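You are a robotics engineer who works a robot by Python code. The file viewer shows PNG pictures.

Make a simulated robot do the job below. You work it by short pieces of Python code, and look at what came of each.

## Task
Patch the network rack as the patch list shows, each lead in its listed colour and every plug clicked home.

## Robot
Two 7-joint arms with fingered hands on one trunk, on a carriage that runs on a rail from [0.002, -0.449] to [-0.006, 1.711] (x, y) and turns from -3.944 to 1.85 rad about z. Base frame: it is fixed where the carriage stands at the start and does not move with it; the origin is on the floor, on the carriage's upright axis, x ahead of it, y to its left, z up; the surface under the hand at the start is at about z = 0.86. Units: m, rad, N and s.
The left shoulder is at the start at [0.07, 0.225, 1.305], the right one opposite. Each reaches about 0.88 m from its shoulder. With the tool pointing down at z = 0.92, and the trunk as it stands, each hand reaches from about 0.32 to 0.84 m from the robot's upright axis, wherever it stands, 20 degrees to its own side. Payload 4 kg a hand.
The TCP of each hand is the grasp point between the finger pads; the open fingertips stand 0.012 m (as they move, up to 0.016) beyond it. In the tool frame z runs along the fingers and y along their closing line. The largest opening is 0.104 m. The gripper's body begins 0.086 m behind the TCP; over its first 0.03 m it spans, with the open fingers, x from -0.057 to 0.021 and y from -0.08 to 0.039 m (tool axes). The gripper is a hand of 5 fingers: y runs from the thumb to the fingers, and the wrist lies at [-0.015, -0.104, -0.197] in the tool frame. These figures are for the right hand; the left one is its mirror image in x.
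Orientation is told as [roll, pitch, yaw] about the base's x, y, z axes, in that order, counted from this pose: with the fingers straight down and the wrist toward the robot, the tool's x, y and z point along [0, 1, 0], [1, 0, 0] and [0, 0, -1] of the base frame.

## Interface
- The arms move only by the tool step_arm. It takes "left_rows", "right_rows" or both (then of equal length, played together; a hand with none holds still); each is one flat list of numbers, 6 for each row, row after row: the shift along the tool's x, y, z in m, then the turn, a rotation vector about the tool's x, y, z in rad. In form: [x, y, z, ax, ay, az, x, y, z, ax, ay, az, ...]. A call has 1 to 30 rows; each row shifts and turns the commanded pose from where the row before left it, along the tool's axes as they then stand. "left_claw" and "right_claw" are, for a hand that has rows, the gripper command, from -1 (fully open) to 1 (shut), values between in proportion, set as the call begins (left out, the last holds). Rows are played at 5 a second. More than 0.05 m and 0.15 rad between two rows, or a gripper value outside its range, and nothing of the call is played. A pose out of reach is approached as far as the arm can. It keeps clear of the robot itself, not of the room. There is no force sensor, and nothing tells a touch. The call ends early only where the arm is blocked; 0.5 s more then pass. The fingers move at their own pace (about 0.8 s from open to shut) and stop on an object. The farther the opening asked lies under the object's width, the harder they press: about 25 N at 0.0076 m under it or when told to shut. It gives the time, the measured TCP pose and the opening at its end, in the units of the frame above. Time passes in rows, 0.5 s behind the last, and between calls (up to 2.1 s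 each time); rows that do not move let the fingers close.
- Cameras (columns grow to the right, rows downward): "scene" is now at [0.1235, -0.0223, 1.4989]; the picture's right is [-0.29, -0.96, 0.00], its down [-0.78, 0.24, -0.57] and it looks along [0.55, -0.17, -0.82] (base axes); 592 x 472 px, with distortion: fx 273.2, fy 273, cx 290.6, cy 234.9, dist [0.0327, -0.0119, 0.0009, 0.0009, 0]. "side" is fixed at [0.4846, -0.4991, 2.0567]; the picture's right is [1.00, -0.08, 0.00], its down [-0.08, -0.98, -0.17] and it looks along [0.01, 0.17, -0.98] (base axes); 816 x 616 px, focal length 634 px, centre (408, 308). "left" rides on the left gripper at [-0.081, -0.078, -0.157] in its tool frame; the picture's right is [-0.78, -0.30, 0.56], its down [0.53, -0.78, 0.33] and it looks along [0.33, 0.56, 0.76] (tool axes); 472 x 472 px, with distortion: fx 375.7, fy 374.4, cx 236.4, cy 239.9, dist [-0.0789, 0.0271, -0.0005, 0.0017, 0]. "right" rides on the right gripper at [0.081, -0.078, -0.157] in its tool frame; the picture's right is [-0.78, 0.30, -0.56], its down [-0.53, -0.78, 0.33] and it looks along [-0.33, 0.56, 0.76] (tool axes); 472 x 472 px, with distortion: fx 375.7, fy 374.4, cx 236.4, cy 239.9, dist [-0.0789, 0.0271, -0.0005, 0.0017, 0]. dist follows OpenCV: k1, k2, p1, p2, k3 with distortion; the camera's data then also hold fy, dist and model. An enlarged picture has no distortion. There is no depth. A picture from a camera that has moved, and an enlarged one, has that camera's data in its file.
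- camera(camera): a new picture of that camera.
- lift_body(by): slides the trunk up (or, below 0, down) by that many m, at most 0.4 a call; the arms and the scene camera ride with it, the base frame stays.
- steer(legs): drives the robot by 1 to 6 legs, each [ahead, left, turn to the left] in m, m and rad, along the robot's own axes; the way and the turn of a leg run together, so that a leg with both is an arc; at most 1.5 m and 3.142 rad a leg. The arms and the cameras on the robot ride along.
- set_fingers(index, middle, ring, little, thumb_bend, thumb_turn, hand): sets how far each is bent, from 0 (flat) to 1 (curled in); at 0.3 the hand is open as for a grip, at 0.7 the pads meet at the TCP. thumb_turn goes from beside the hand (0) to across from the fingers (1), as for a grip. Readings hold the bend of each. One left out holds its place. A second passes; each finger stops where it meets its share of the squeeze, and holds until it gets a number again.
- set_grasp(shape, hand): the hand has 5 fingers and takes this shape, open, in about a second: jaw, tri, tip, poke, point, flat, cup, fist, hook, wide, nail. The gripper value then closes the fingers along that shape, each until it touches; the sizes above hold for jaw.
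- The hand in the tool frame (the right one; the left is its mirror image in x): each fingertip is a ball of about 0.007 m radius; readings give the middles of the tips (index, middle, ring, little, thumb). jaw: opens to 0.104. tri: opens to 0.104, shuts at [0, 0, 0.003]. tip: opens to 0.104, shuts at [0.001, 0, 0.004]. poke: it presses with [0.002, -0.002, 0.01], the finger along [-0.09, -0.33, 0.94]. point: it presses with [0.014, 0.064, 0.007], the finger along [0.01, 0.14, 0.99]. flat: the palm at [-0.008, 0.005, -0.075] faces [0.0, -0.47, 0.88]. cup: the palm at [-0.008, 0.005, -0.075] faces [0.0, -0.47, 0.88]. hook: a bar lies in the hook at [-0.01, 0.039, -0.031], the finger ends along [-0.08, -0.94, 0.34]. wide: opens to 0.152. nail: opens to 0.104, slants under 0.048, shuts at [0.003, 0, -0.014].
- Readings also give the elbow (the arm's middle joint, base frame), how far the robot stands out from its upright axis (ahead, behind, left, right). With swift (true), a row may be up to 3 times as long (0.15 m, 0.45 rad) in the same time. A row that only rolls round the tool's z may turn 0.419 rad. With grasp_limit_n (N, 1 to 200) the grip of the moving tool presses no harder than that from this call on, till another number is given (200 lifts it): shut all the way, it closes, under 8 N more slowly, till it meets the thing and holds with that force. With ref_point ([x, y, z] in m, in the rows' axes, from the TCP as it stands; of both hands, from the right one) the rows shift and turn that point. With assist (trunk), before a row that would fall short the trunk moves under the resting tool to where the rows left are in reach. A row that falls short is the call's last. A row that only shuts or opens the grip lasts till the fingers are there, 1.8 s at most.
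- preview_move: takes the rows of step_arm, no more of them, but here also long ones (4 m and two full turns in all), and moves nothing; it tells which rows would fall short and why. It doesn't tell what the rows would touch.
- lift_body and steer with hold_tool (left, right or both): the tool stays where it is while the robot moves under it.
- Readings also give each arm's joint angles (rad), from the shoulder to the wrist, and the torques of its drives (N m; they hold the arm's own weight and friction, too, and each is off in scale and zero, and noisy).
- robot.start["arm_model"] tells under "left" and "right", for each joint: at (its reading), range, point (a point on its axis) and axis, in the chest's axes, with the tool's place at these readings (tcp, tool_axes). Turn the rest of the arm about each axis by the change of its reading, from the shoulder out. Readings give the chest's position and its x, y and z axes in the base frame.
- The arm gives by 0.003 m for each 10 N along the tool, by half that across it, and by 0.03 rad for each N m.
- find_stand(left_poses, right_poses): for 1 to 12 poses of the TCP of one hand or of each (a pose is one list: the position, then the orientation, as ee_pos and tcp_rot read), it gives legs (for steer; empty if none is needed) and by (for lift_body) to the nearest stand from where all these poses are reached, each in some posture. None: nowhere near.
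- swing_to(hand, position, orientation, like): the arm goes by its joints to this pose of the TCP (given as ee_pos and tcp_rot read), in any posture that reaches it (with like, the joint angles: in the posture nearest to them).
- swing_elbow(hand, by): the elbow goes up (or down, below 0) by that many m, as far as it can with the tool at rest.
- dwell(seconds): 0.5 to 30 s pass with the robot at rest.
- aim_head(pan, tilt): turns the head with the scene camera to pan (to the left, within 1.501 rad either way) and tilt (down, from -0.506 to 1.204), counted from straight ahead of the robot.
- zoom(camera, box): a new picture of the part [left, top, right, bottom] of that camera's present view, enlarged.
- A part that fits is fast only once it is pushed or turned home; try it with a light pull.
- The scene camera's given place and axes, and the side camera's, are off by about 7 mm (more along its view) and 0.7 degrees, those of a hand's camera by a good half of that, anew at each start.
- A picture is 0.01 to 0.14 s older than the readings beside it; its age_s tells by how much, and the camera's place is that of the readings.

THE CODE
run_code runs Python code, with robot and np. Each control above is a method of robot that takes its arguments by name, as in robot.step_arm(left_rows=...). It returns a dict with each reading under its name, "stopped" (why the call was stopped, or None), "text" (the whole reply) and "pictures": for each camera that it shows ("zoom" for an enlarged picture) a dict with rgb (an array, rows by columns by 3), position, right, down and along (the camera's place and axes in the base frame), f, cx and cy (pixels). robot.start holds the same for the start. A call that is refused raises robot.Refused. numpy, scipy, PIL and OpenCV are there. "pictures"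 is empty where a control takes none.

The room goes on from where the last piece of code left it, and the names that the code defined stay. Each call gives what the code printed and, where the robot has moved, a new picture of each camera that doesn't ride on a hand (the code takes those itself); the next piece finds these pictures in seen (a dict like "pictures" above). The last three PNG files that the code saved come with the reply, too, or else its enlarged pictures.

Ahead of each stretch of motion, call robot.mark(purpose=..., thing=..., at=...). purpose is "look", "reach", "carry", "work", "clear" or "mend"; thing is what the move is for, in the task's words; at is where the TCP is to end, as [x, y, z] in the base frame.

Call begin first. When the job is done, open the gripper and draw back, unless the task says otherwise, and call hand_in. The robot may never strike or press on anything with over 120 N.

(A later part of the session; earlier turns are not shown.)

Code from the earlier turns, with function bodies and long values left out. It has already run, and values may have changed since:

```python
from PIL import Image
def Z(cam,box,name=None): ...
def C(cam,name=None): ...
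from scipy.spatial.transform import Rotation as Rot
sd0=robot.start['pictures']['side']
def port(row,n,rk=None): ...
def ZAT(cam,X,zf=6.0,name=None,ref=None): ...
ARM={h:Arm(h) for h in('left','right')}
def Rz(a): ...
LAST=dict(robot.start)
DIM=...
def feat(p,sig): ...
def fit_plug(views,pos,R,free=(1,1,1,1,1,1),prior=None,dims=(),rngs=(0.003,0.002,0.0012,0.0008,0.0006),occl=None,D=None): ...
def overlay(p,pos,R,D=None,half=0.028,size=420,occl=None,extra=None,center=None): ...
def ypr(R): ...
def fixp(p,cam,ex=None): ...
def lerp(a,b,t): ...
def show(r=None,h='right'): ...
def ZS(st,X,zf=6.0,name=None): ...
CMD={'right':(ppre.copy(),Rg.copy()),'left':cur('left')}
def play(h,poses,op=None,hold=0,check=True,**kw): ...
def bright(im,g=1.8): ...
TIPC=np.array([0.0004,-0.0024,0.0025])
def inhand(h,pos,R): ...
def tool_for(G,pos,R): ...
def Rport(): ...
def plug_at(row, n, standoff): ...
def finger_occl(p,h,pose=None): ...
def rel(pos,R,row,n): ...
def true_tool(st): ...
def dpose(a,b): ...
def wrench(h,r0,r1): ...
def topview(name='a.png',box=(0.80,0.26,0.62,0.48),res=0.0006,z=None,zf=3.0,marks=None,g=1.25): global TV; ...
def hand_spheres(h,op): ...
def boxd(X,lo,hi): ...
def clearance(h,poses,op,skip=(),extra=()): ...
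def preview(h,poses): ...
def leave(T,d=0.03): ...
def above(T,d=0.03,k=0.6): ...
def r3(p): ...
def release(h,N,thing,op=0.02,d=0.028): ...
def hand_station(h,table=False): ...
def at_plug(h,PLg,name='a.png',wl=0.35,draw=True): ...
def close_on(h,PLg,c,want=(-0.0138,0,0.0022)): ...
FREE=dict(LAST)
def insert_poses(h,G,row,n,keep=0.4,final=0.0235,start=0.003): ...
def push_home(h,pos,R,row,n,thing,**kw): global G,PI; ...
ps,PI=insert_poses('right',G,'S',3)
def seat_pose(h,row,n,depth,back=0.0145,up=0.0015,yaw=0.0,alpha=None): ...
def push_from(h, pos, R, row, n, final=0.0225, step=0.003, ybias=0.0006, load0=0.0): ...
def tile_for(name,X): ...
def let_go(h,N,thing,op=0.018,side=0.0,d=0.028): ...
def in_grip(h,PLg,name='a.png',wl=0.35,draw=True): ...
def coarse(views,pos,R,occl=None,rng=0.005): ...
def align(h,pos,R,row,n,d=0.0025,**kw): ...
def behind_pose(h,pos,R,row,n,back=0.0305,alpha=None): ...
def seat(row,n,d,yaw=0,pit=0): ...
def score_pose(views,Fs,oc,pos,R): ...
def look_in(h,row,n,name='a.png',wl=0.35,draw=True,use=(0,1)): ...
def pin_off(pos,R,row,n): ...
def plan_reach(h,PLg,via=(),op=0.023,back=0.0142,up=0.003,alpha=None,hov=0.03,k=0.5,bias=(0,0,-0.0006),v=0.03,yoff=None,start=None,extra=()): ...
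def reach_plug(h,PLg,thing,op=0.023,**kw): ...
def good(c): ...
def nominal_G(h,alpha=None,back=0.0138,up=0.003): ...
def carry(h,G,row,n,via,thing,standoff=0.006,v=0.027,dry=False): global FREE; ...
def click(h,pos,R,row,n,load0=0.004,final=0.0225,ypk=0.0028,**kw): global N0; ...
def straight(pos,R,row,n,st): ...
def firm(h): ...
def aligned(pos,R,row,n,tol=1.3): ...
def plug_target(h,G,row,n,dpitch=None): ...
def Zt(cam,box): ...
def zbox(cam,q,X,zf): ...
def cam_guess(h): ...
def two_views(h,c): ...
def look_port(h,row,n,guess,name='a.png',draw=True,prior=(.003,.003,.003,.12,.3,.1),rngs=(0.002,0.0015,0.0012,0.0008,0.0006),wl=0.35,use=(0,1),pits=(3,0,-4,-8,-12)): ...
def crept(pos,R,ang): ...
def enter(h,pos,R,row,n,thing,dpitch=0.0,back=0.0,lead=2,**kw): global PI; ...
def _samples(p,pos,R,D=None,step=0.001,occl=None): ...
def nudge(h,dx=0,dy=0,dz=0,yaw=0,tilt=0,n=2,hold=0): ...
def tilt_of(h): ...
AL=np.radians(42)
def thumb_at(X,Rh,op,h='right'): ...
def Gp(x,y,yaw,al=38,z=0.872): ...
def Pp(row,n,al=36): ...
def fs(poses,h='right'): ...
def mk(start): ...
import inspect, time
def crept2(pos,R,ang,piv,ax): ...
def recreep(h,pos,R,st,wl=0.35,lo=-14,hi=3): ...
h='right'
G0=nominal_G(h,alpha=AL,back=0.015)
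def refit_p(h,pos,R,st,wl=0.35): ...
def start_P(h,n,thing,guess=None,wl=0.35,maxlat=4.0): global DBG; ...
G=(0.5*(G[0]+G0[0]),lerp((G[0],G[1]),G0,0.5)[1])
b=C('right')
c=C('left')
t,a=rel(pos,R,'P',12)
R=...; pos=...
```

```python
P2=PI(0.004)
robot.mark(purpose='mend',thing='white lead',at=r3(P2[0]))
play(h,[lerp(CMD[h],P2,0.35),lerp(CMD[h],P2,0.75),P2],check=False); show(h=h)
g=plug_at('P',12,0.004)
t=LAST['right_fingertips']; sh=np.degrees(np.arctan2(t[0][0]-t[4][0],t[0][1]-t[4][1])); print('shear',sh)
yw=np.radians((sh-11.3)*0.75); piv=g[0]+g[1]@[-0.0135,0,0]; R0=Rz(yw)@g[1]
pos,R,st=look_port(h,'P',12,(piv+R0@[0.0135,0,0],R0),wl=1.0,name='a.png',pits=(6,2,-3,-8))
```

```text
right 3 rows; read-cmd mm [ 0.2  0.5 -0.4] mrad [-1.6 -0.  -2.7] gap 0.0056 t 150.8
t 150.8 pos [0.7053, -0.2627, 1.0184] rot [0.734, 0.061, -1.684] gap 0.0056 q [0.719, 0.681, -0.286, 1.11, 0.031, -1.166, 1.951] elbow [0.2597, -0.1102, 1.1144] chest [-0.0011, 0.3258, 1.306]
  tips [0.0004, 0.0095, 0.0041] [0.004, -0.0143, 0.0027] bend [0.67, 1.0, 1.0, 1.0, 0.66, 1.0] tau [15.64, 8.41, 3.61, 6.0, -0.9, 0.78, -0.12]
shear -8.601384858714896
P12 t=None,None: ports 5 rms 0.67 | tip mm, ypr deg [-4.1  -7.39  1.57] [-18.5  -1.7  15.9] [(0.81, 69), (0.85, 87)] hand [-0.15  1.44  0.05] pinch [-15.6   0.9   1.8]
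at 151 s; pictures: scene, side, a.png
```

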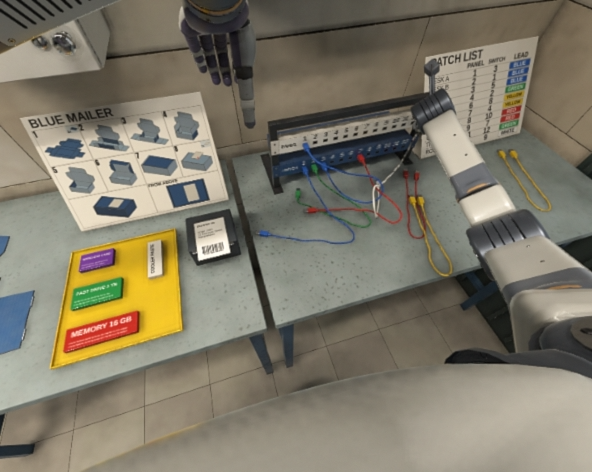

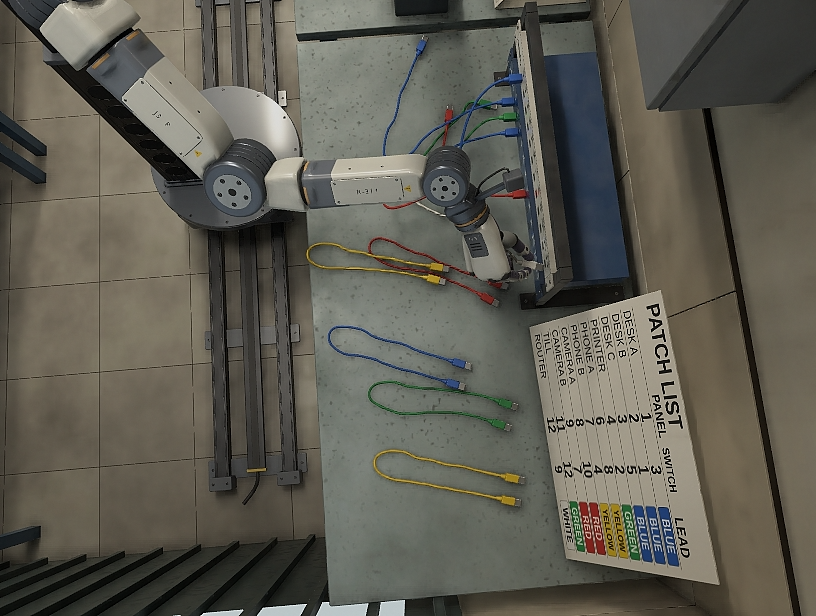

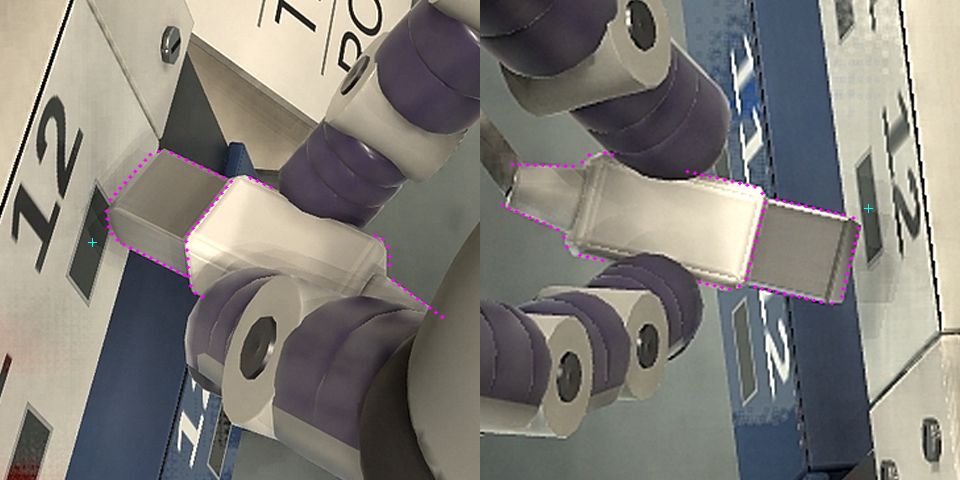

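```python
Gn=nominal_G(h,alpha=AL,back=0.0148)
T=tool_for(Gn,*plug_at('P',12,0.005)); T=(T[0]+[0,-0.001,-0.0005],T[1]); print(dpose(T,CMD[h]))
robot.mark(purpose='mend',thing='white lead',at=r3(T[0]))
play(h,[lerp(CMD[h],T,0.4),lerp(CMD[h],T,0.8),T],check=False,grasp_limit_n=13); show(h=h)
def shear(h):
    t=LAST[h+'_fingertips']; return np.degrees(np.arctan2(t[0][0]-t[4][0],t[0][1]-t[4][1]))*(1 if h=='right' else -1)
print('shear',shear(h))
g=plug_at('P',12,0.005); yw=np.radians(shear(h)*0.85-3); piv=g[0]+g[1]@[-0.0148,0,0]; R0=Rz(yw)@g[1]@Rot.from_euler('x',-yw*0.7).as_matrix()
pos,R,st=look_port(h,'P',12,(piv+R0@[0.0148,0,0],R0),wl=1.0,name='a.png',pits=(6,2,-3,-8))
```

```text
(array([-1.55,  0.23,  0.01]), array([-62.5,   4.1, 113. ]))
right 3 rows; read-cmd mm [ 1.3 -0.4 -0.2] mrad [ 1.   4.  -0.8] gap 0.0065 t 151.8
t 151.8 pos [0.7049, -0.2634, 1.0186] rot [0.729, 0.001, -1.569] gap 0.0065 q [0.684, 0.733, -0.316, 1.147, 0.084, -1.084, 1.876] elbow [0.2432, -0.1236, 1.1141] chest [0.0001, 0.3245, 1.3057]
  tips [0.0007, 0.0084, 0.0041] [-0.0009, -0.0155, 0.0028] bend [0.67, 1.0, 1.0, 1.0, 0.66, 1.0] tau [14.59, 9.25, 4.12, 5.74, -0.95, 0.73, -0.06]
shear 3.8299859084476005
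P12 t=None,None: ports 5 rms 0.34 | tip mm, ypr deg [-5.67  1.92 -0.18] [ 1.6 -2.1 -0.6] [(0.83, 81), (0.88, 81)] hand [0.42 0.9  0.22] pinch [-13.6   0.7   3.9]
at 152 s; pictures: scene, side, a.png
```

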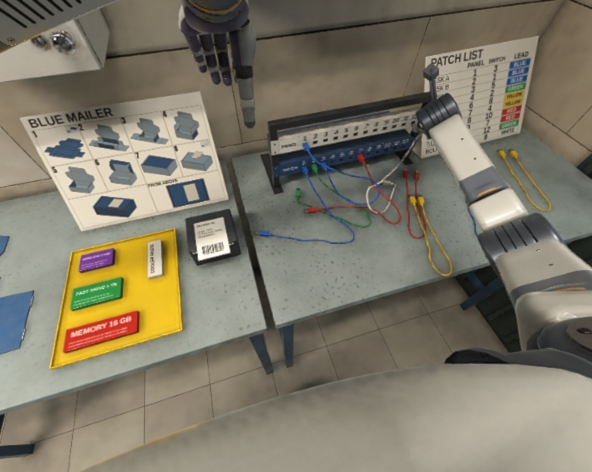

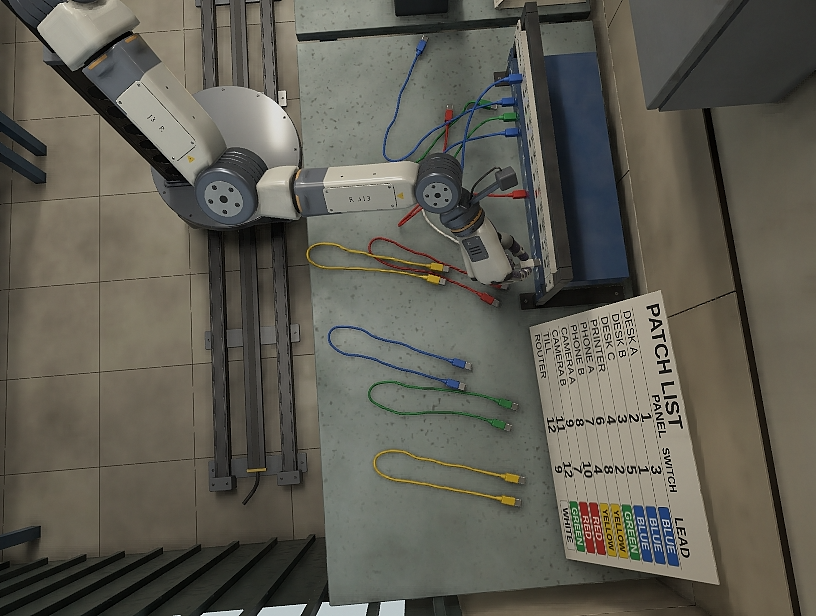

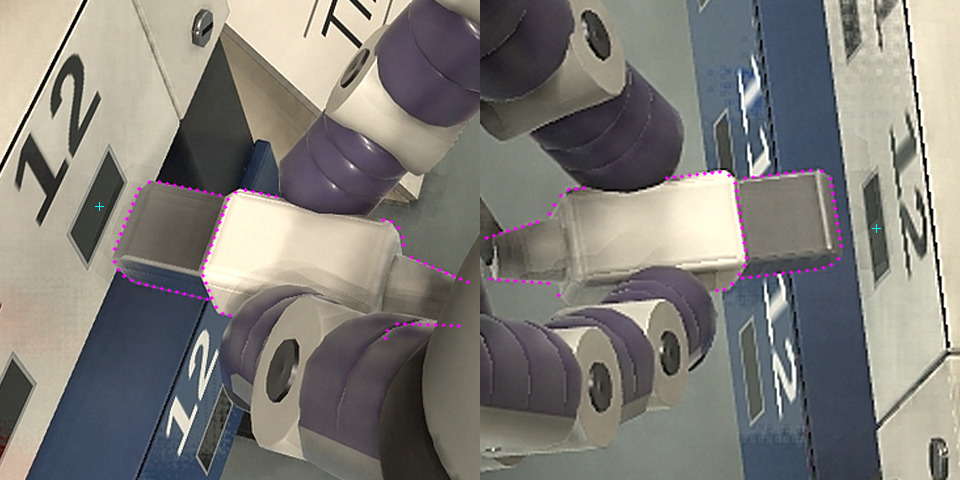

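```python
def align2(h,pos,R,row,n,d=0.0015,**kw):
    G=inhand(h,pos,R); P,Rp=plug_target(h,G,row,n); d0=-rel(pos,R,row,n)[0][0]*1e-3
    ps=[P(max(d0-0.0003,d+0.002)),P(d+0.5*max(d0-d,0.002)),P(d)]; T=ps[-1]
    play(h,ps,check=False)
    return look_port(h,row,n,(T[0]+T[1]@G[0],T[1]@G[1]),**kw)
def dip(h,pos,R,row,n,thing,depths=(0.0002,-0.0018,-0.0038,-0.0058),**kw):
    global PI
    G=inhand(h,pos,R); PI,Rp=plug_target(h,G,row,n,0.0); s=1 if h=='right' else -1
    ps=[PI(d,np.interp(-d,[0.003,0.01],[0,-0.0012]),s*np.interp(-d,[0.004,0.01],[0,0.0008])) for d in depths]
    robot.mark(purpose='work',thing=thing,at=r3(PI(-0.0129)[0]))
    play(h,ps,check=False); print('shear',round(shear(h),1))
    return look_in(h,row,n,**kw)
pos,R,st=align2(h,pos,R,'P',12,wl=1.0,name='a.png',pits=(2,-3,-7)); print('shear',shear(h))
if aligned(pos,R,'P',12,1.0):
    pos,R,st=dip(h,pos,R,'P',12,'white lead',wl=1.0,name='b.png'); show(h=h)
```

```text
right 3 rows; read-cmd mm [ 0.4 -0.2 -0.4] mrad [5.1 2.9 5.1] gap 0.0065 t 153.5
P12 t=None,None: ports 5 rms 0.39 | tip mm, ypr deg [-3.07  1.82 -0.44] [ 5.1 -2.2 -3.8] [(0.89, 80), (0.91, 76)] hand [-0.23  0.9   0.54] pinch [-12.7   0.9   4.7]
shear 4.172984476079507
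at 154 s; pictures: scene, side, a.png
```

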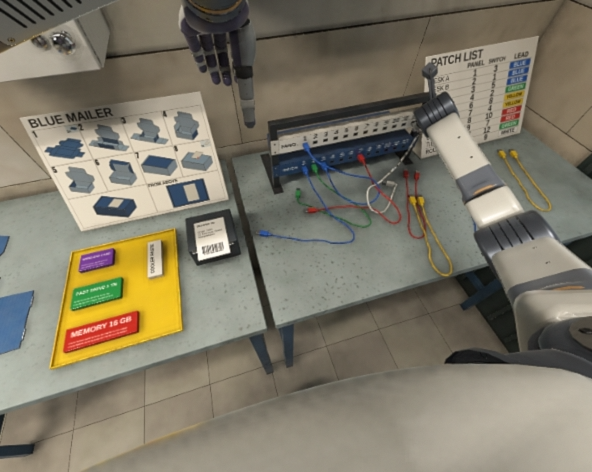

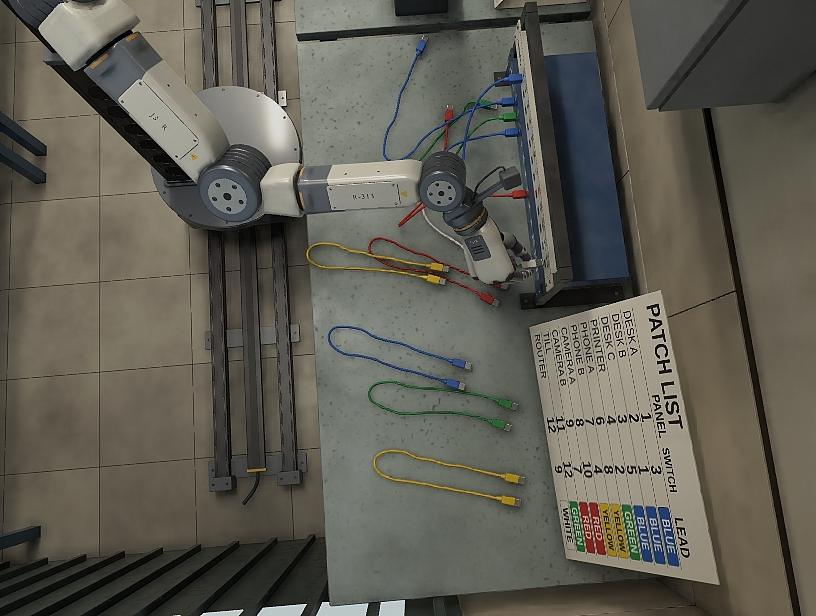

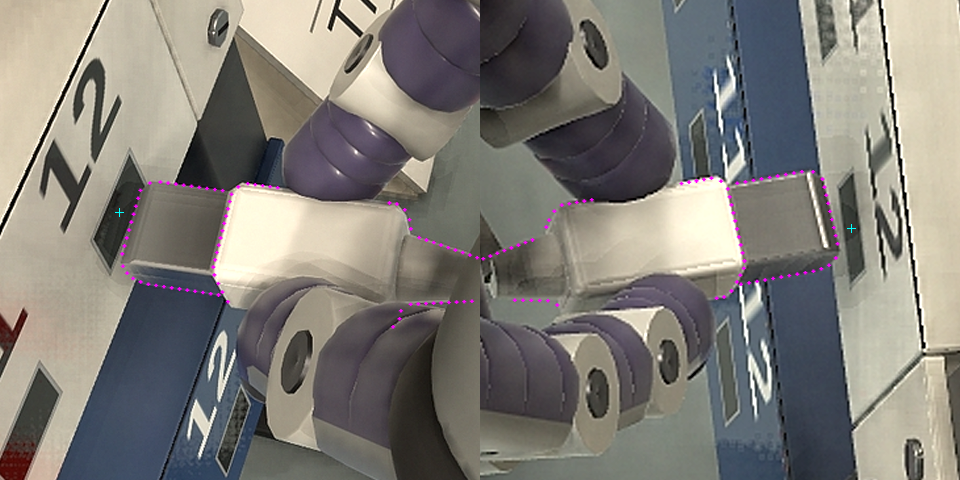

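```python
show(h=h)
pos,R,st=look_port(h,'P',12,(pos,R),wl=1.0,name='a.png',pits=(0,))
a=Z('scene',[350,115,440,230]); Image.fromarray(bright(a['rgb'],1.25)).resize((a['rgb'].shape[1]*2,a['rgb'].shape[0]*2),Image.BICUBIC).save('b.png')
b=ZAT('side',np.array([0.67,-0.25,1.01]),5,ref=sd0); Image.fromarray(bright(b['rgb'],1.3)).save('c.png')
```

```text
t 153.5 pos [0.708, -0.2643, 1.0186] rot [0.73, 0.005, -1.591] gap 0.0065 q [0.703, 0.717, -0.319, 1.122, 0.061, -1.093, 1.892] elbow [0.2497, -0.1203, 1.1201] chest [0.0001, 0.3245, 1.3057]
  tips [0.0007, 0.0084, 0.0041] [-0.001, -0.0149, 0.0036] bend [0.67, 1.0, 1.0, 1.0, 0.66, 1.0] tau [15.6, 8.14, 3.6, 5.58, -1.02, 0.7, -0.13]
P12 t=None,None: ports 5 rms 0.39 | tip mm, ypr deg [-3.07  1.83 -0.53] [ 5.1 -1.9 -3.7] [(0.89, 79), (0.88, 77)] hand [-0.23  0.9   0.54] pinch [-12.8   0.9   4.7]
at 154 s; pictures: a.png, b.png, c.png
```

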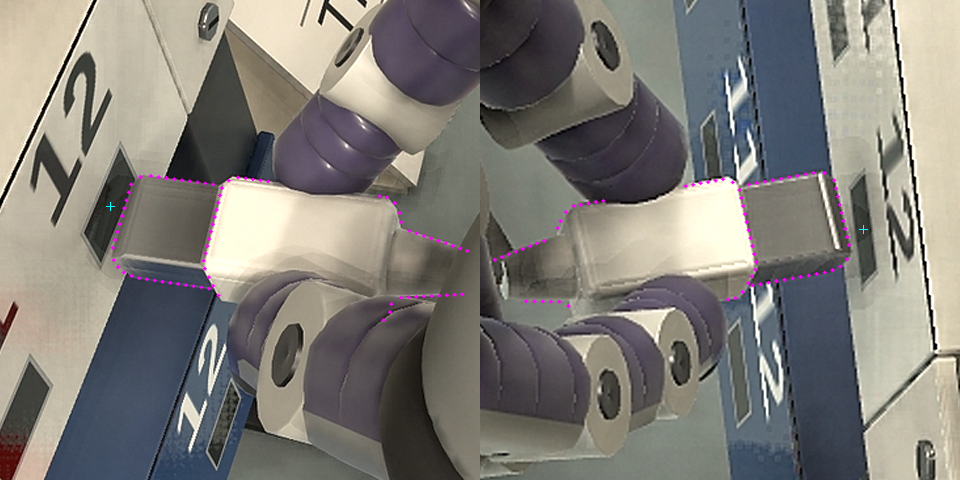

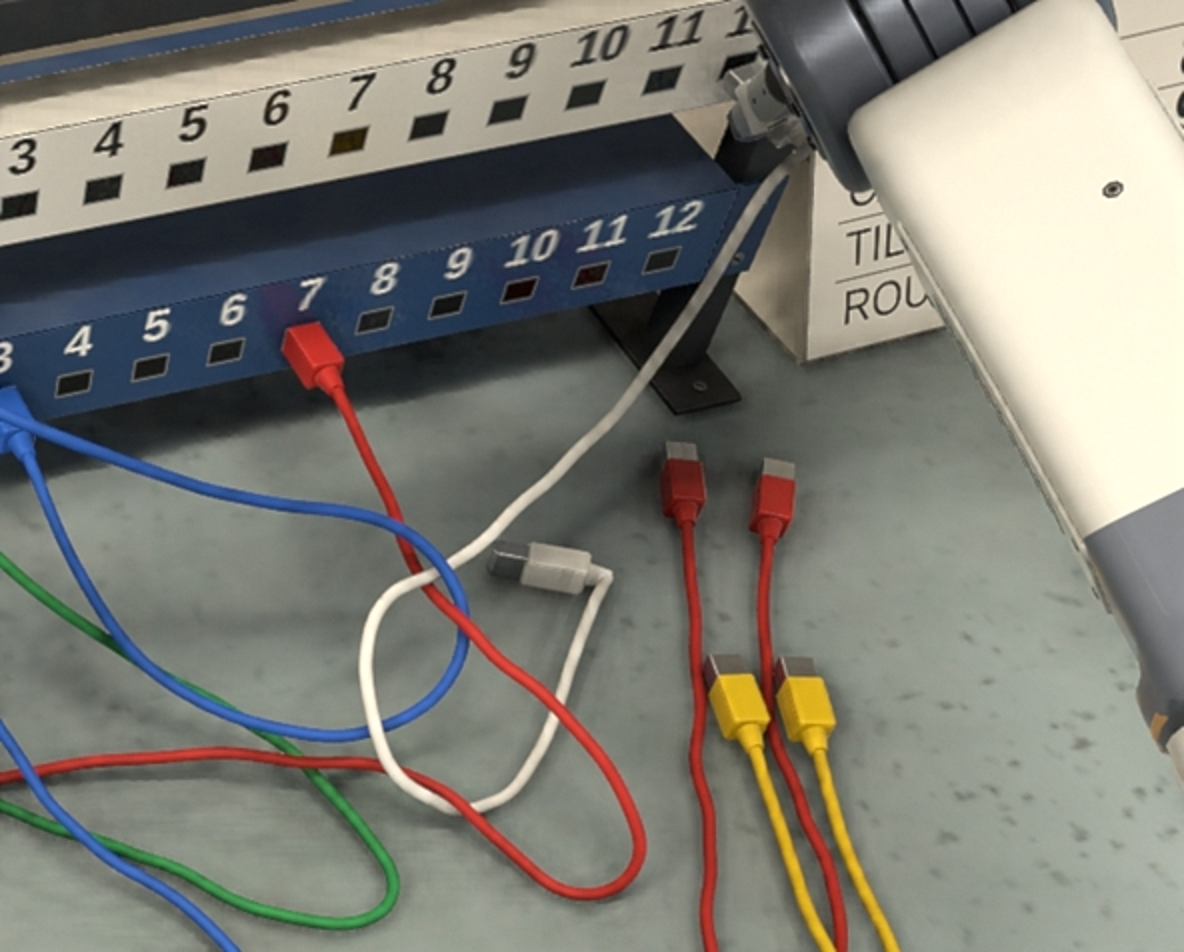

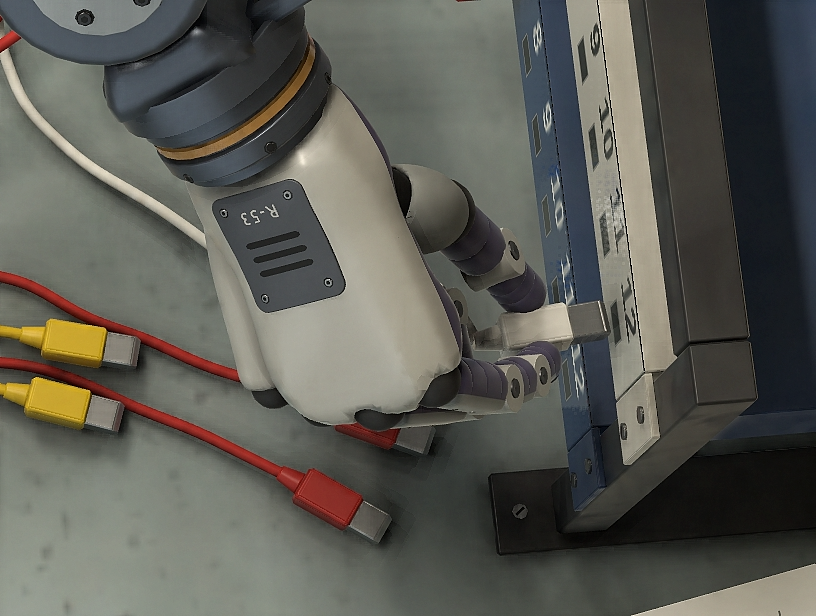

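```python
G=inhand(h,pos,R); Rp=Rport()@Rot.from_euler('ZYX',np.radians([1.0,-1.9,-1.5])).as_matrix()
def tipT(G,Rp,row,n,d,dy=0,dz=0): return tool_for(G,port(row,n)+Rport()@[-d,dy,dz]-Rp@[DIM['Ln'],0,0],Rp)
ps=[tipT(G,Rp,'P',12,d,-0.0004) for d in (0.003,0.002,0.001)]; T=ps[-1]
play(h,ps,check=False); show(h=h)
pos,R,st=look_port(h,'P',12,(T[0]+T[1]@G[0],T[1]@G[1]),wl=1.0,name='a.png',pits=(2,-3)); print('shear',shear(h))
t,a=rel(pos,R,'P',12)
if -1.2<t[1]<0.6 and abs(t[2])<1.0 and abs(a[0])<3.5:
    a0=CMD[h]; Q=Rport()
    ps=[(a0[0]+Q@[-t[0]*1e-3+d,(-0.3-t[1])*1e-3*0.7,-t[2]*1e-3*0.7+dz],a0[1]) for d,dz in ((0.0003,0),(0.002,0),(0.004,-0.0002),(0.006,-0.0005))]
    robot.mark(purpose='work',thing='white lead',at=r3(a0[0]+[0.014,0,0]))
    play(h,ps,check=False); show(h=h); print('shear',shear(h))
    pos,R,st=look_in(h,'P',12,wl=1.0,name='b.png')
```

```text
right 3 rows; read-cmd mm [ 0.5 -0.3  0.3] mrad [ 1.7 -2.5  2.7] gap 0.0065 t 154.5
t 154.5 pos [0.7099, -0.2648, 1.0198] rot [0.73, 0.04, -1.664] gap 0.0065 q [0.733, 0.688, -0.311, 1.091, 0.035, -1.141, 1.937] elbow [0.2611, -0.1129, 1.1214] chest [-0.0001, 0.3243, 1.3057]
  tips [0.0007, 0.0084, 0.0041] [-0.0027, -0.0148, 0.0028] bend [0.67, 1.0, 1.0, 1.0, 0.66, 1.0] tau [16.03, 7.29, 3.23, 5.74, -1.05, 0.73, -0.13]
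P12 t=None,None: ports 5 rms 0.61 | tip mm, ypr deg [-1.74 -0.44 -0.23] [ 1.2 -2.1 -2.2] [(0.93, 82), (0.94, 77)] hand [-0.86  0.77  0.2 ] pinch [-12.7   0.9   4.7]
shear 8.337444438846727
right 4 rows; read-cmd mm [-3.2  0.   1.7] mrad [ 1.7 -2.5  2.7] gap 0.0053 t 155.7
t 155.7 pos [0.7139, -0.2644, 1.0208] rot [0.73, 0.04, -1.664] gap 0.0053 q [0.759, 0.674, -0.318, 1.052, 0.024, -1.127, 1.932] elbow [0.2686, -0.1058, 1.1223] chest [-0.002, 0.3253, 1.3057]
  tips [0.0011, 0.0102, 0.0049] [-0.004, -0.0137, 0.0035] bend [0.66, 1.0, 1.0, 1.0, 0.66, 1.0] tau [17.11, 6.66, 2.94, 6.56, -0.67, 1.35, 0.0]
shear 12.04563238526579
P12 in: tip,ypr [2.64 0.23 0.32] [ 4.4 -3.2 -1.1] [(0.8, 65), (0.9, 59)] ports 4 hand [-3.    0.67  1.41] force [ 8.4  0.8 -1. ] index u,w [-11.5   3.4] thumb u,w [-12.1   2.4]
at 156 s; pictures: scene, side, a.png, b.png
```

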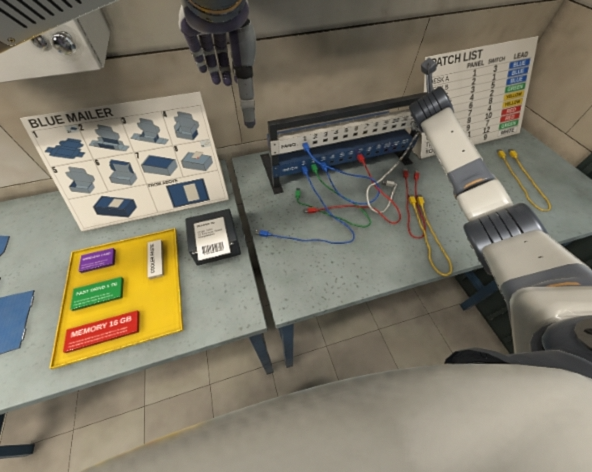

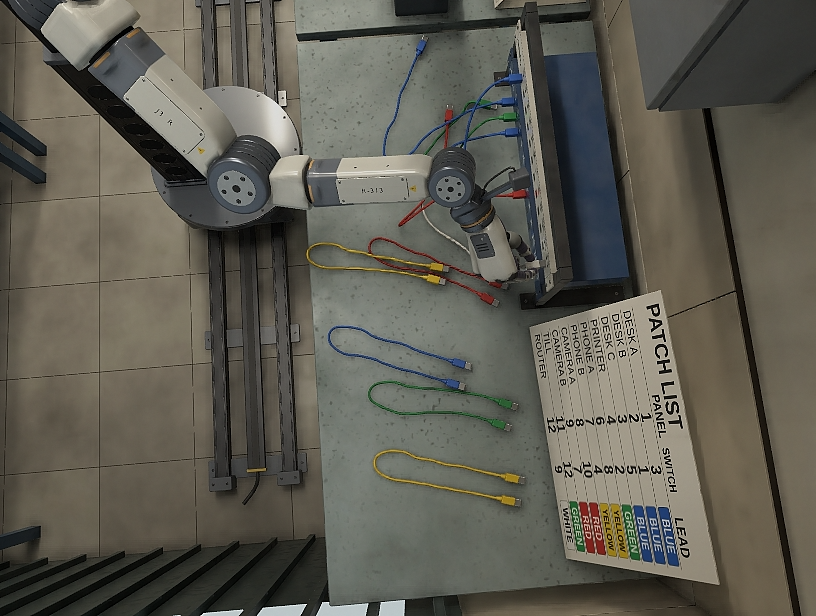

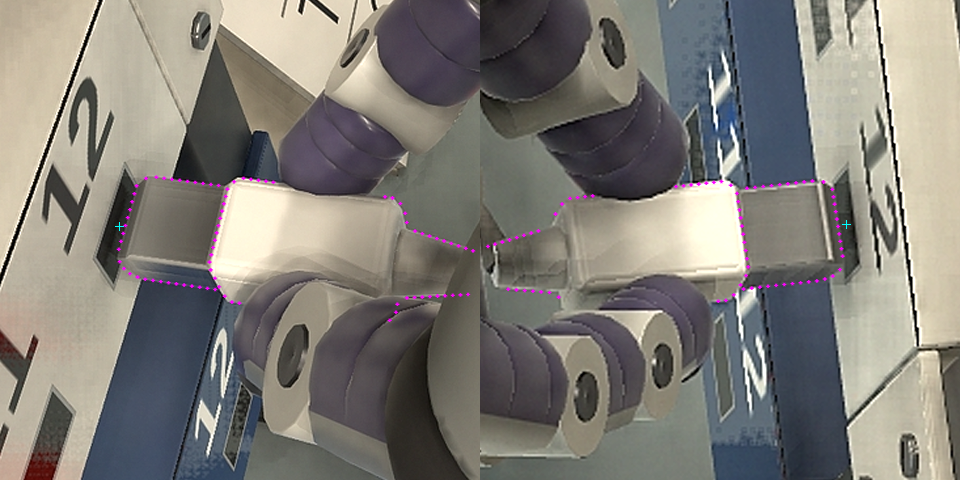

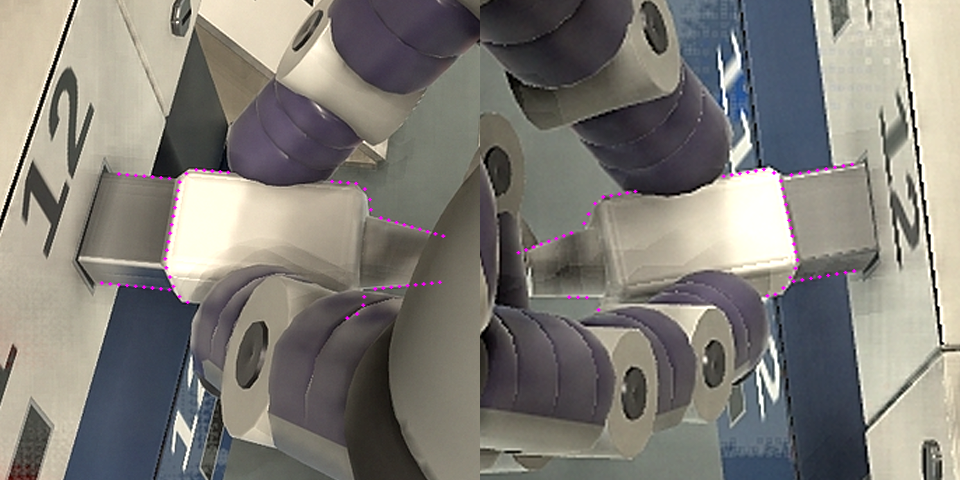

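```python
a0=CMD[h]; Q=Rport(); print(pin_off(pos,R,'P',12)*1e3)
ps=[(a0[0]+Q@np.array(v),a0[1]) for v in ([-0.0003,0.0024,0.0008],[0.0015,0.0030,0.0008],[0.0040,0.0032,0.0004])]
play(h,ps,check=False,grasp_limit_n=20); show(h=h); print('shear',shear(h))
pos,R,st=look_in(h,'P',12,wl=1.0,name='b.png')
```

```text
[-24.6395  -1.8634  -1.227 ]
right 3 rows; read-cmd mm [-4.3 -4.2  0.7] mrad [ 0.   0.7 -3.2] gap 0.0059 t 156.9
t 156.9 pos [0.7168, -0.2654, 1.0202] rot [0.727, 0.038, -1.67] gap 0.0059 q [0.775, 0.663, -0.321, 1.035, 0.014, -1.133, 1.934] elbow [0.2703, -0.1038, 1.125] chest [-0.003, 0.3244, 1.3046]
  tips [0.0011, 0.0102, 0.0049] [-0.0045, -0.0115, 0.0021] bend [0.66, 1.0, 1.0, 1.0, 0.66, 1.0] tau [17.28, 3.4, 2.09, 7.36, -0.05, 1.86, -0.13]
shear 14.470294100065887
P12 in: tip,ypr [13.07 -0.61 -0.13] [ 2.2 -0.3  0.6] [(0.47, 53), (0.45, 55)] ports 4 hand [-4.48 -2.17  1.63] force [11.7  3.7 -2.2] index u,w [-19.2   3.6] thumb u,w [-22.    2.5]
at 157 s; pictures: scene, side, b.png
```

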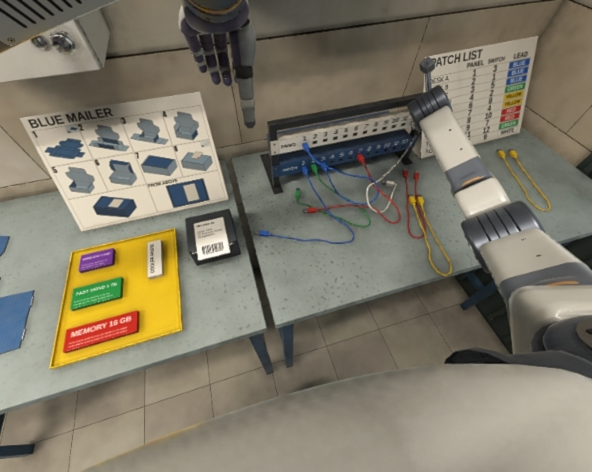

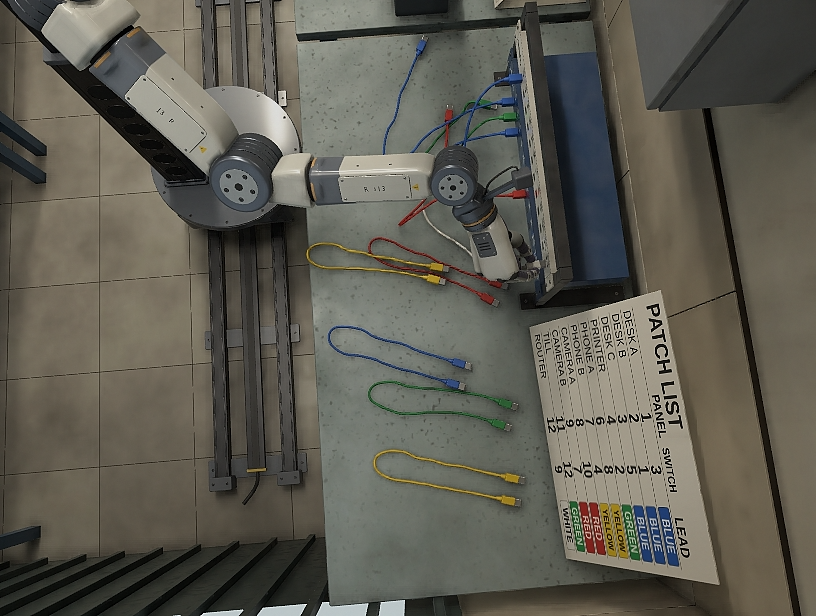

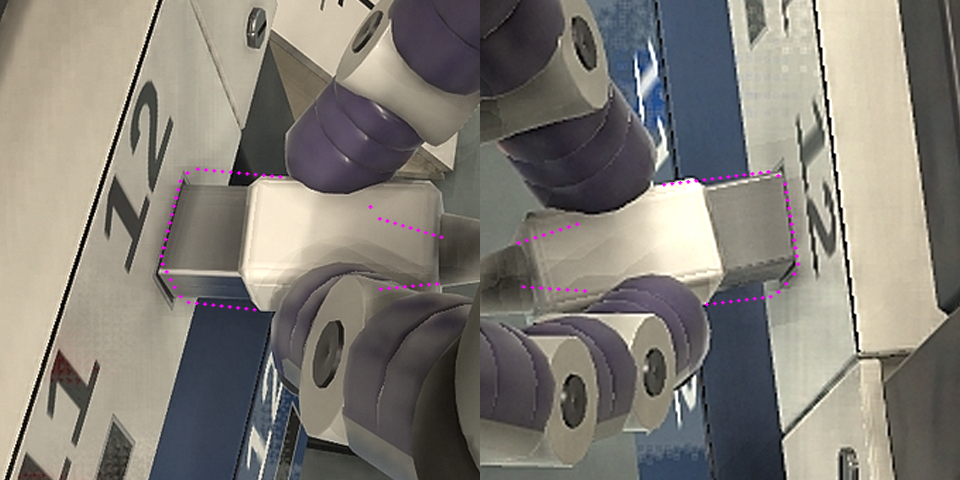

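```python
print([k for k in LAST if 'chest' in k or 'base' in k or 'stand' in k or 'robot' in k])
for k in LAST:
    if 'chest' in k: print(k,FREE[k],LAST[k])
print(LAST['text'][:1800])
vw=st['views']; oc=[finger_occl(p,h,st['T']) for p in vw]
pos,R,D,info,sd=fit_plug(vw,*seat('P',12,0.003,np.radians(8),np.radians(-2)),occl=oc,prior=(.002,.001,.001,.05,.05,.05),rngs=(0.0015,0.001,0.0008,0.0006))
print(rel(pos,R,'P',12),info,pin_off(pos,R,'P',12)*1e3)
T=st['T']; print([np.round(R.T@(T[0]+T[1]@np.array(LAST[h+'_fingertips'][i])-pos)*1e3,1) for i in(0,4)])
Image.fromarray(np.hstack([overlay(p,pos,R,size=480,half=0.03,occl=o) for p,o in zip(vw,oc)])).save('a.png')
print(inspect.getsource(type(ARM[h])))
```

```text
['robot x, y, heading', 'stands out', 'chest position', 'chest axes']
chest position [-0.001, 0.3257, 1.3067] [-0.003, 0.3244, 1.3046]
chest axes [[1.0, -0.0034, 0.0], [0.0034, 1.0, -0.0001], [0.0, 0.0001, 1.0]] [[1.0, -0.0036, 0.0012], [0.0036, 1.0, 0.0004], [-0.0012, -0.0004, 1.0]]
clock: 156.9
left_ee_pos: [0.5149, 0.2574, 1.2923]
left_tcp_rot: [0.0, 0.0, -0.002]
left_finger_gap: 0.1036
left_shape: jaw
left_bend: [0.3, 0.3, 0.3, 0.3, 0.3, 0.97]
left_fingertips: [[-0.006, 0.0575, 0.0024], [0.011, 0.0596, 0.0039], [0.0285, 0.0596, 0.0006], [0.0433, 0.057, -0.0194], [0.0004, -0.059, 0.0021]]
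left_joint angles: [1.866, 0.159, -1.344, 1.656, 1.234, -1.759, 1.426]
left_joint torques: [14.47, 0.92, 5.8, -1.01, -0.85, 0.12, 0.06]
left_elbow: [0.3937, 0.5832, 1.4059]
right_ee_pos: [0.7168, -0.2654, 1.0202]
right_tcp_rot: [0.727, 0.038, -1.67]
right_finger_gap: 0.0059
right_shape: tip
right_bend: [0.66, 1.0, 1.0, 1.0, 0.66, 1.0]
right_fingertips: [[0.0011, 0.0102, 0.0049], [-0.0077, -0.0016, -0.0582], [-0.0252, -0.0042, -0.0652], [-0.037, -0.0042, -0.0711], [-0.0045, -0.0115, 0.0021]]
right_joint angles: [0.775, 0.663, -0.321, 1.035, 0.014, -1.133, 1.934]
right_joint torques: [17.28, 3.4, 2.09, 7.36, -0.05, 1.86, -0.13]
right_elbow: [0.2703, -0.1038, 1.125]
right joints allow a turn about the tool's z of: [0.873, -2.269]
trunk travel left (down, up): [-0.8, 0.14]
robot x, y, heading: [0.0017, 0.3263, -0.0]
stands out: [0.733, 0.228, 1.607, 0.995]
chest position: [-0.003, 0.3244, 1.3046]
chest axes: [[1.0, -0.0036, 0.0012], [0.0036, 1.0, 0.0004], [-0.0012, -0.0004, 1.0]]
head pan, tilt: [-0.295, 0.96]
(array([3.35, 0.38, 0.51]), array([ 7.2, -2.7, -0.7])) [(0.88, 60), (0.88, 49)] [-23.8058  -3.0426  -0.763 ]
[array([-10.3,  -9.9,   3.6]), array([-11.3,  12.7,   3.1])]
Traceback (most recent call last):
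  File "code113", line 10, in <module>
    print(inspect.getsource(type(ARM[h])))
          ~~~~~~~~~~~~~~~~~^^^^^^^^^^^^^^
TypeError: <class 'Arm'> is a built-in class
at 157 s; pictures: a.png
```

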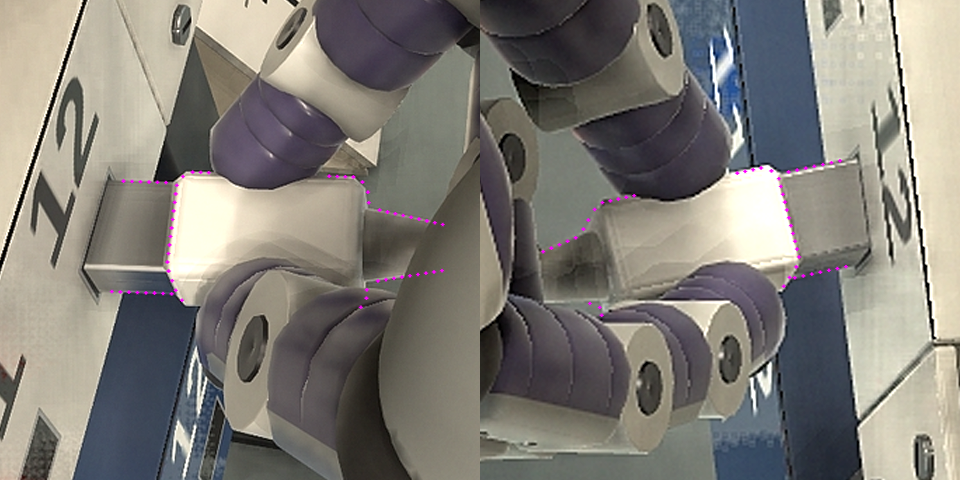

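```python
def look_in2(h,row,n,name='a.png',wl=0.35,dlo=0.001,dhi=0.0135,yaws=(-4.5,-1.5,1.5,4.5,8),draw=True):
    st=hand_station(h); T=true_tool(st); m=np.array([1 if h=='right' else -1,1,1])
    tips=[T[0]+T[1]@np.array(LAST[h+'_fingertips'][i]) for i in(0,4)]
    c=plug_at(row,n,-0.009)[0]+[-0.006,0,0]
    vw=[ZS(st,c,3.0),ZAT('side',c,6,ref=sd0)]
    for p in vw: p['wl']=wl
    oc=[finger_occl(p,h,T) for p in vw]
    Fs=[feat(p,max(0.6,0.00015*p['f']/np.linalg.norm(c-p['position']))) for p in vw]
    cand=sorted(((score_pose(vw,Fs,oc,*seat(row,n,d,np.radians(y),np.radians(p_))),d,y,p_) for d in np.arange(dlo,dhi,0.0006) for y in yaws for p_ in(-2.5,1.0)),reverse=True)
    pick=[]
    for c_ in cand:
        if all(abs(c_[1]-q[1])>0.0015 for q in pick): pick.append(c_)
        if len(pick)==4: break
    res=[]
    for c_ in pick:
        pos,R,D,info,sd=fit_plug(vw,*seat(row,n,c_[1],np.radians(c_[2]),np.radians(c_[3])),occl=oc,prior=(.001,.0005,.0005,.04,.04,.04),rngs=(0.0012,0.001,0.0008,0.0006))
        res.append((sum(a for a,b in info),pos,R,info))
    _,pos,R,info=max(res,key=lambda r:r[0])
    ti,tt=[R.T@(x-pos) for x in tips]
    st['depth']=(Rport().T@(pos-port(row,n)))[0]+DIM['Ln']; st['T']=T; st['u']=(ti[0],tt[0]); st['q']=min(a for a,b in info); st['F']=wrench(h,FREE,LAST)
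    print(f'{row}{n} in: tip,ypr',*rel(pos,R,row,n),info,'pin',np.round(pin_off(pos,R,row,n)[1:]*1e3,1),'ports',len(st['ports']),'hand',dpose(T,CMD[h])[0],'force',np.round(st['F'],1),'index u,w',np.round(ti[[0,2]]*1e3,1),'thumb u,w',np.round(tt[[0,2]]*1e3,1),'shear',round(shear(h),1))
    if draw: Image.fromarray(np.hstack([overlay(p,pos,R,size=480,half=0.03,occl=o) for p,o in zip(vw,oc)])).save(name)
    st['views']=vw
    return pos,R,st
look_in_old=look_in; look_in=look_in2
def step(h,*vs,**kw):
    a=CMD[h]; return play(h,[(a[0]+Rport()@(np.array(v)*1e-3),a[1]) for v in vs],check=False,**kw)
step(h,(-3,0.5,0),(-4.8,0.9,0))
pos,R,st=look_in(h,'P',12,wl=1.0,name='b.png',dhi=0.009)
```

```text
right 2 rows; read-cmd mm [-0.8 -1.9  1. ] mrad [ 1.   0.6 -3.2] gap 0.0055 t 157.7
P12 in: tip,ypr [3.68 0.25 0.29] [ 0.7 -1.9 -0.2] [(0.8, 59), (0.93, 54)] pin [-0.1 -0.6] ports 4 hand [-1.09 -0.85  0.88] force [ 5.4  4.3 -0.6] index u,w [-9.6  3.5] thumb u,w [-13.7   3. ] shear 14.8
at 158 s; pictures: scene, side, b.png
```

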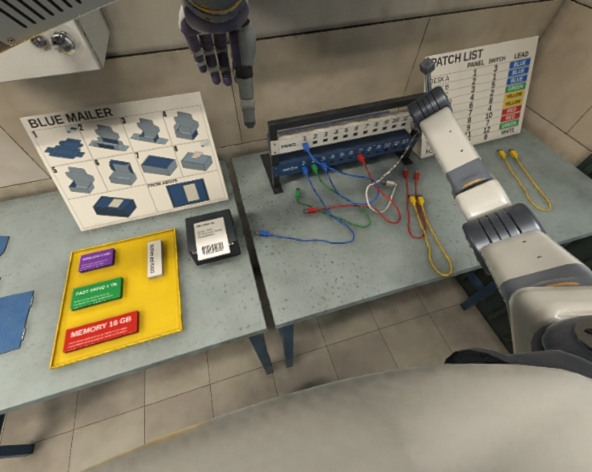

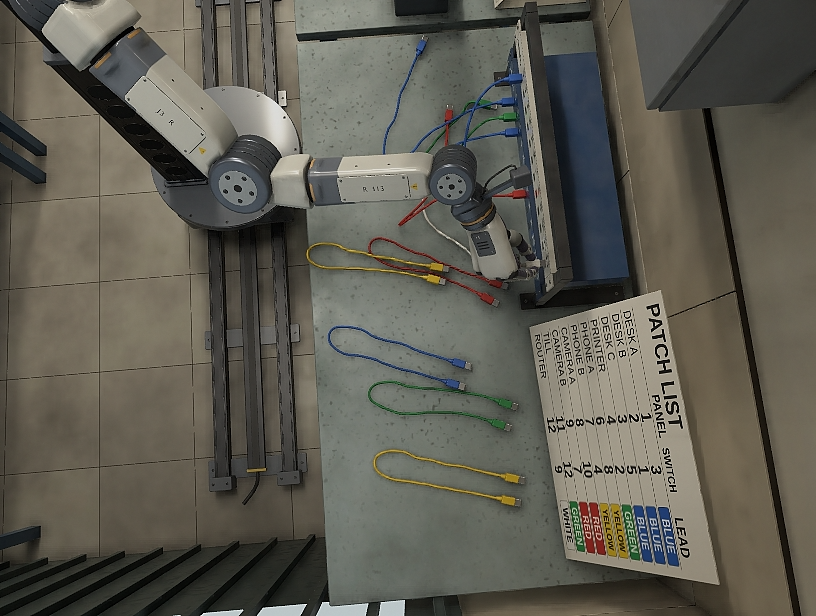

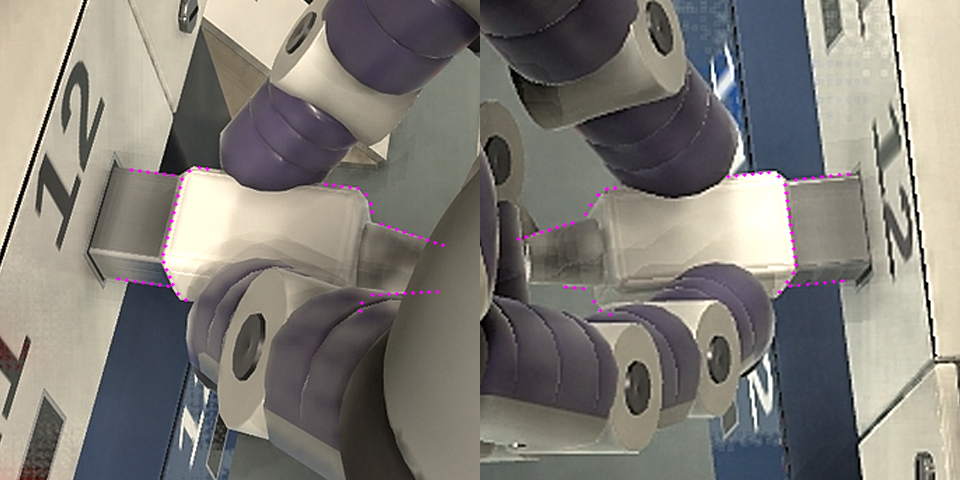

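```python
step(h,(2,1.0,0.1),(4.2,1.8,0.0),(6.5,2.2,-0.2))
pos,R,st=look_in(h,'P',12,wl=1.0,name='b.png',dhi=0.011); show(h=h)
```

```text
right 3 rows; read-cmd mm [-3.4 -3.5 -0.2] mrad [-1.9  1.9 -5.2] gap 0.0055 t 158.7
P12 in: tip,ypr [6.7  0.19 0.41] [ 0.1 -1.6 -0.3] [(0.79, 56), (0.85, 48)] pin [ 0.2 -0.3] ports 4 hand [-4.01 -2.83  1.37] force [13.6  3.8 -2.3] index u,w [-9.   3.5] thumb u,w [-13.2   3. ] shear 14.8
t 158.7 pos [0.7194, -0.2616, 1.0191] rot [0.726, 0.036, -1.672] gap 0.0055 q [0.78, 0.654, -0.323, 1.026, 0.005, -1.133, 1.936] elbow [0.2739, -0.1026, 1.1266] chest [-0.0027, 0.3253, 1.3057]
  tips [0.0025, 0.0108, 0.0052] [-0.0035, -0.0119, 0.0019] bend [0.66, 1.0, 1.0, 1.0, 0.66, 1.0] tau [17.95, 2.91, 1.7, 7.58, -0.02, 2.07, -0.03]
at 159 s; pictures: scene, side, b.png
```

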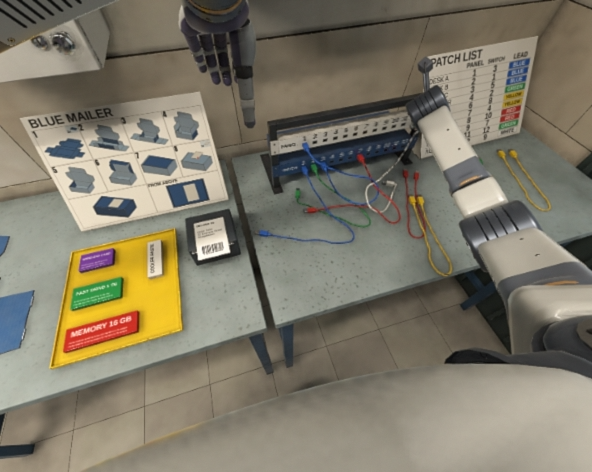

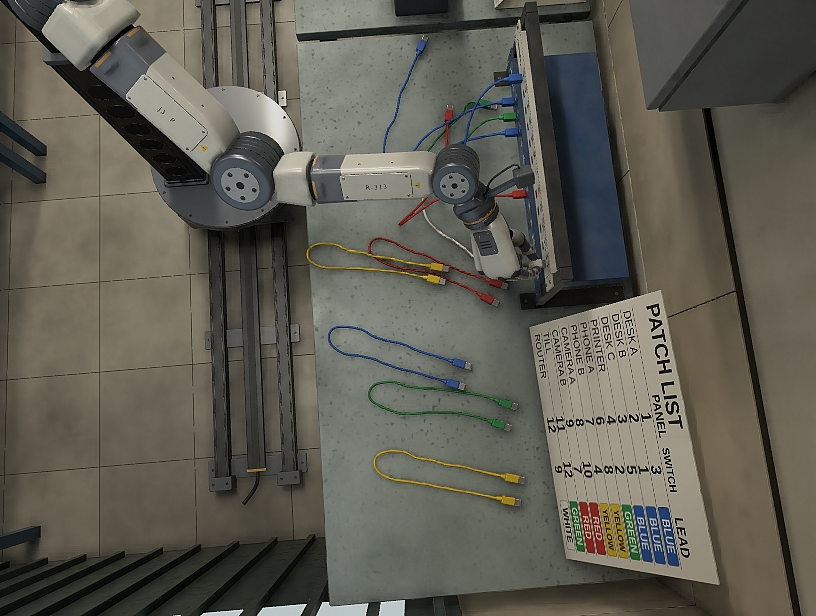

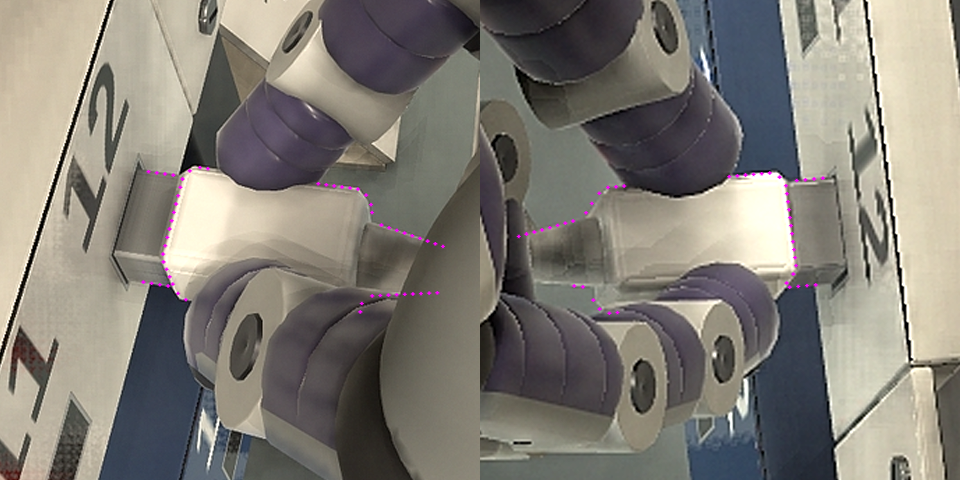

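```python
step(h,(2.5,1.0,-0.1),(5,1.8,-0.3),(7.5,2.3,-0.4),(9.5,2.5,-0.5),(10.8,2.5,-0.5),grasp_limit_n=200)
pos,R,st=look_in(h,'P',12,wl=1.0,name='b.png',dlo=0.006); show(h=h)
```

```text
right 5 rows; read-cmd mm [-7.6 -5.8  3. ] mrad [-3.   1.  -9.2] gap 0.0048 t 160.1
P12 in: tip,ypr [13.22  0.21  0.32] [ 0.1  0.1 -0.4] [(0.8, 44), (0.97, 36)] pin [0.2 0.4] ports 4 hand [-7.35 -4.86  2.79] force [18.6  5.8 -2.6] index u,w [-10.    2.8] thumb u,w [-12.8   2.5] shear 12.3
t 160.1 pos [0.726, -0.2614, 1.0218] rot [0.727, 0.035, -1.676] gap 0.0048 q [0.817, 0.634, -0.333, 0.974, -0.01, -1.117, 1.932] elbow [0.2822, -0.0966, 1.1311] chest [-0.0037, 0.3245, 1.305]
  tips [0.0003, 0.0102, 0.0047] [-0.0043, -0.0109, 0.0022] bend [0.66, 1.0, 1.0, 1.0, 0.66, 1.0] tau [19.26, 0.0, 0.93, 8.77, 0.52, 2.96, 0.0]
at 160 s; pictures: scene, side, b.png
```

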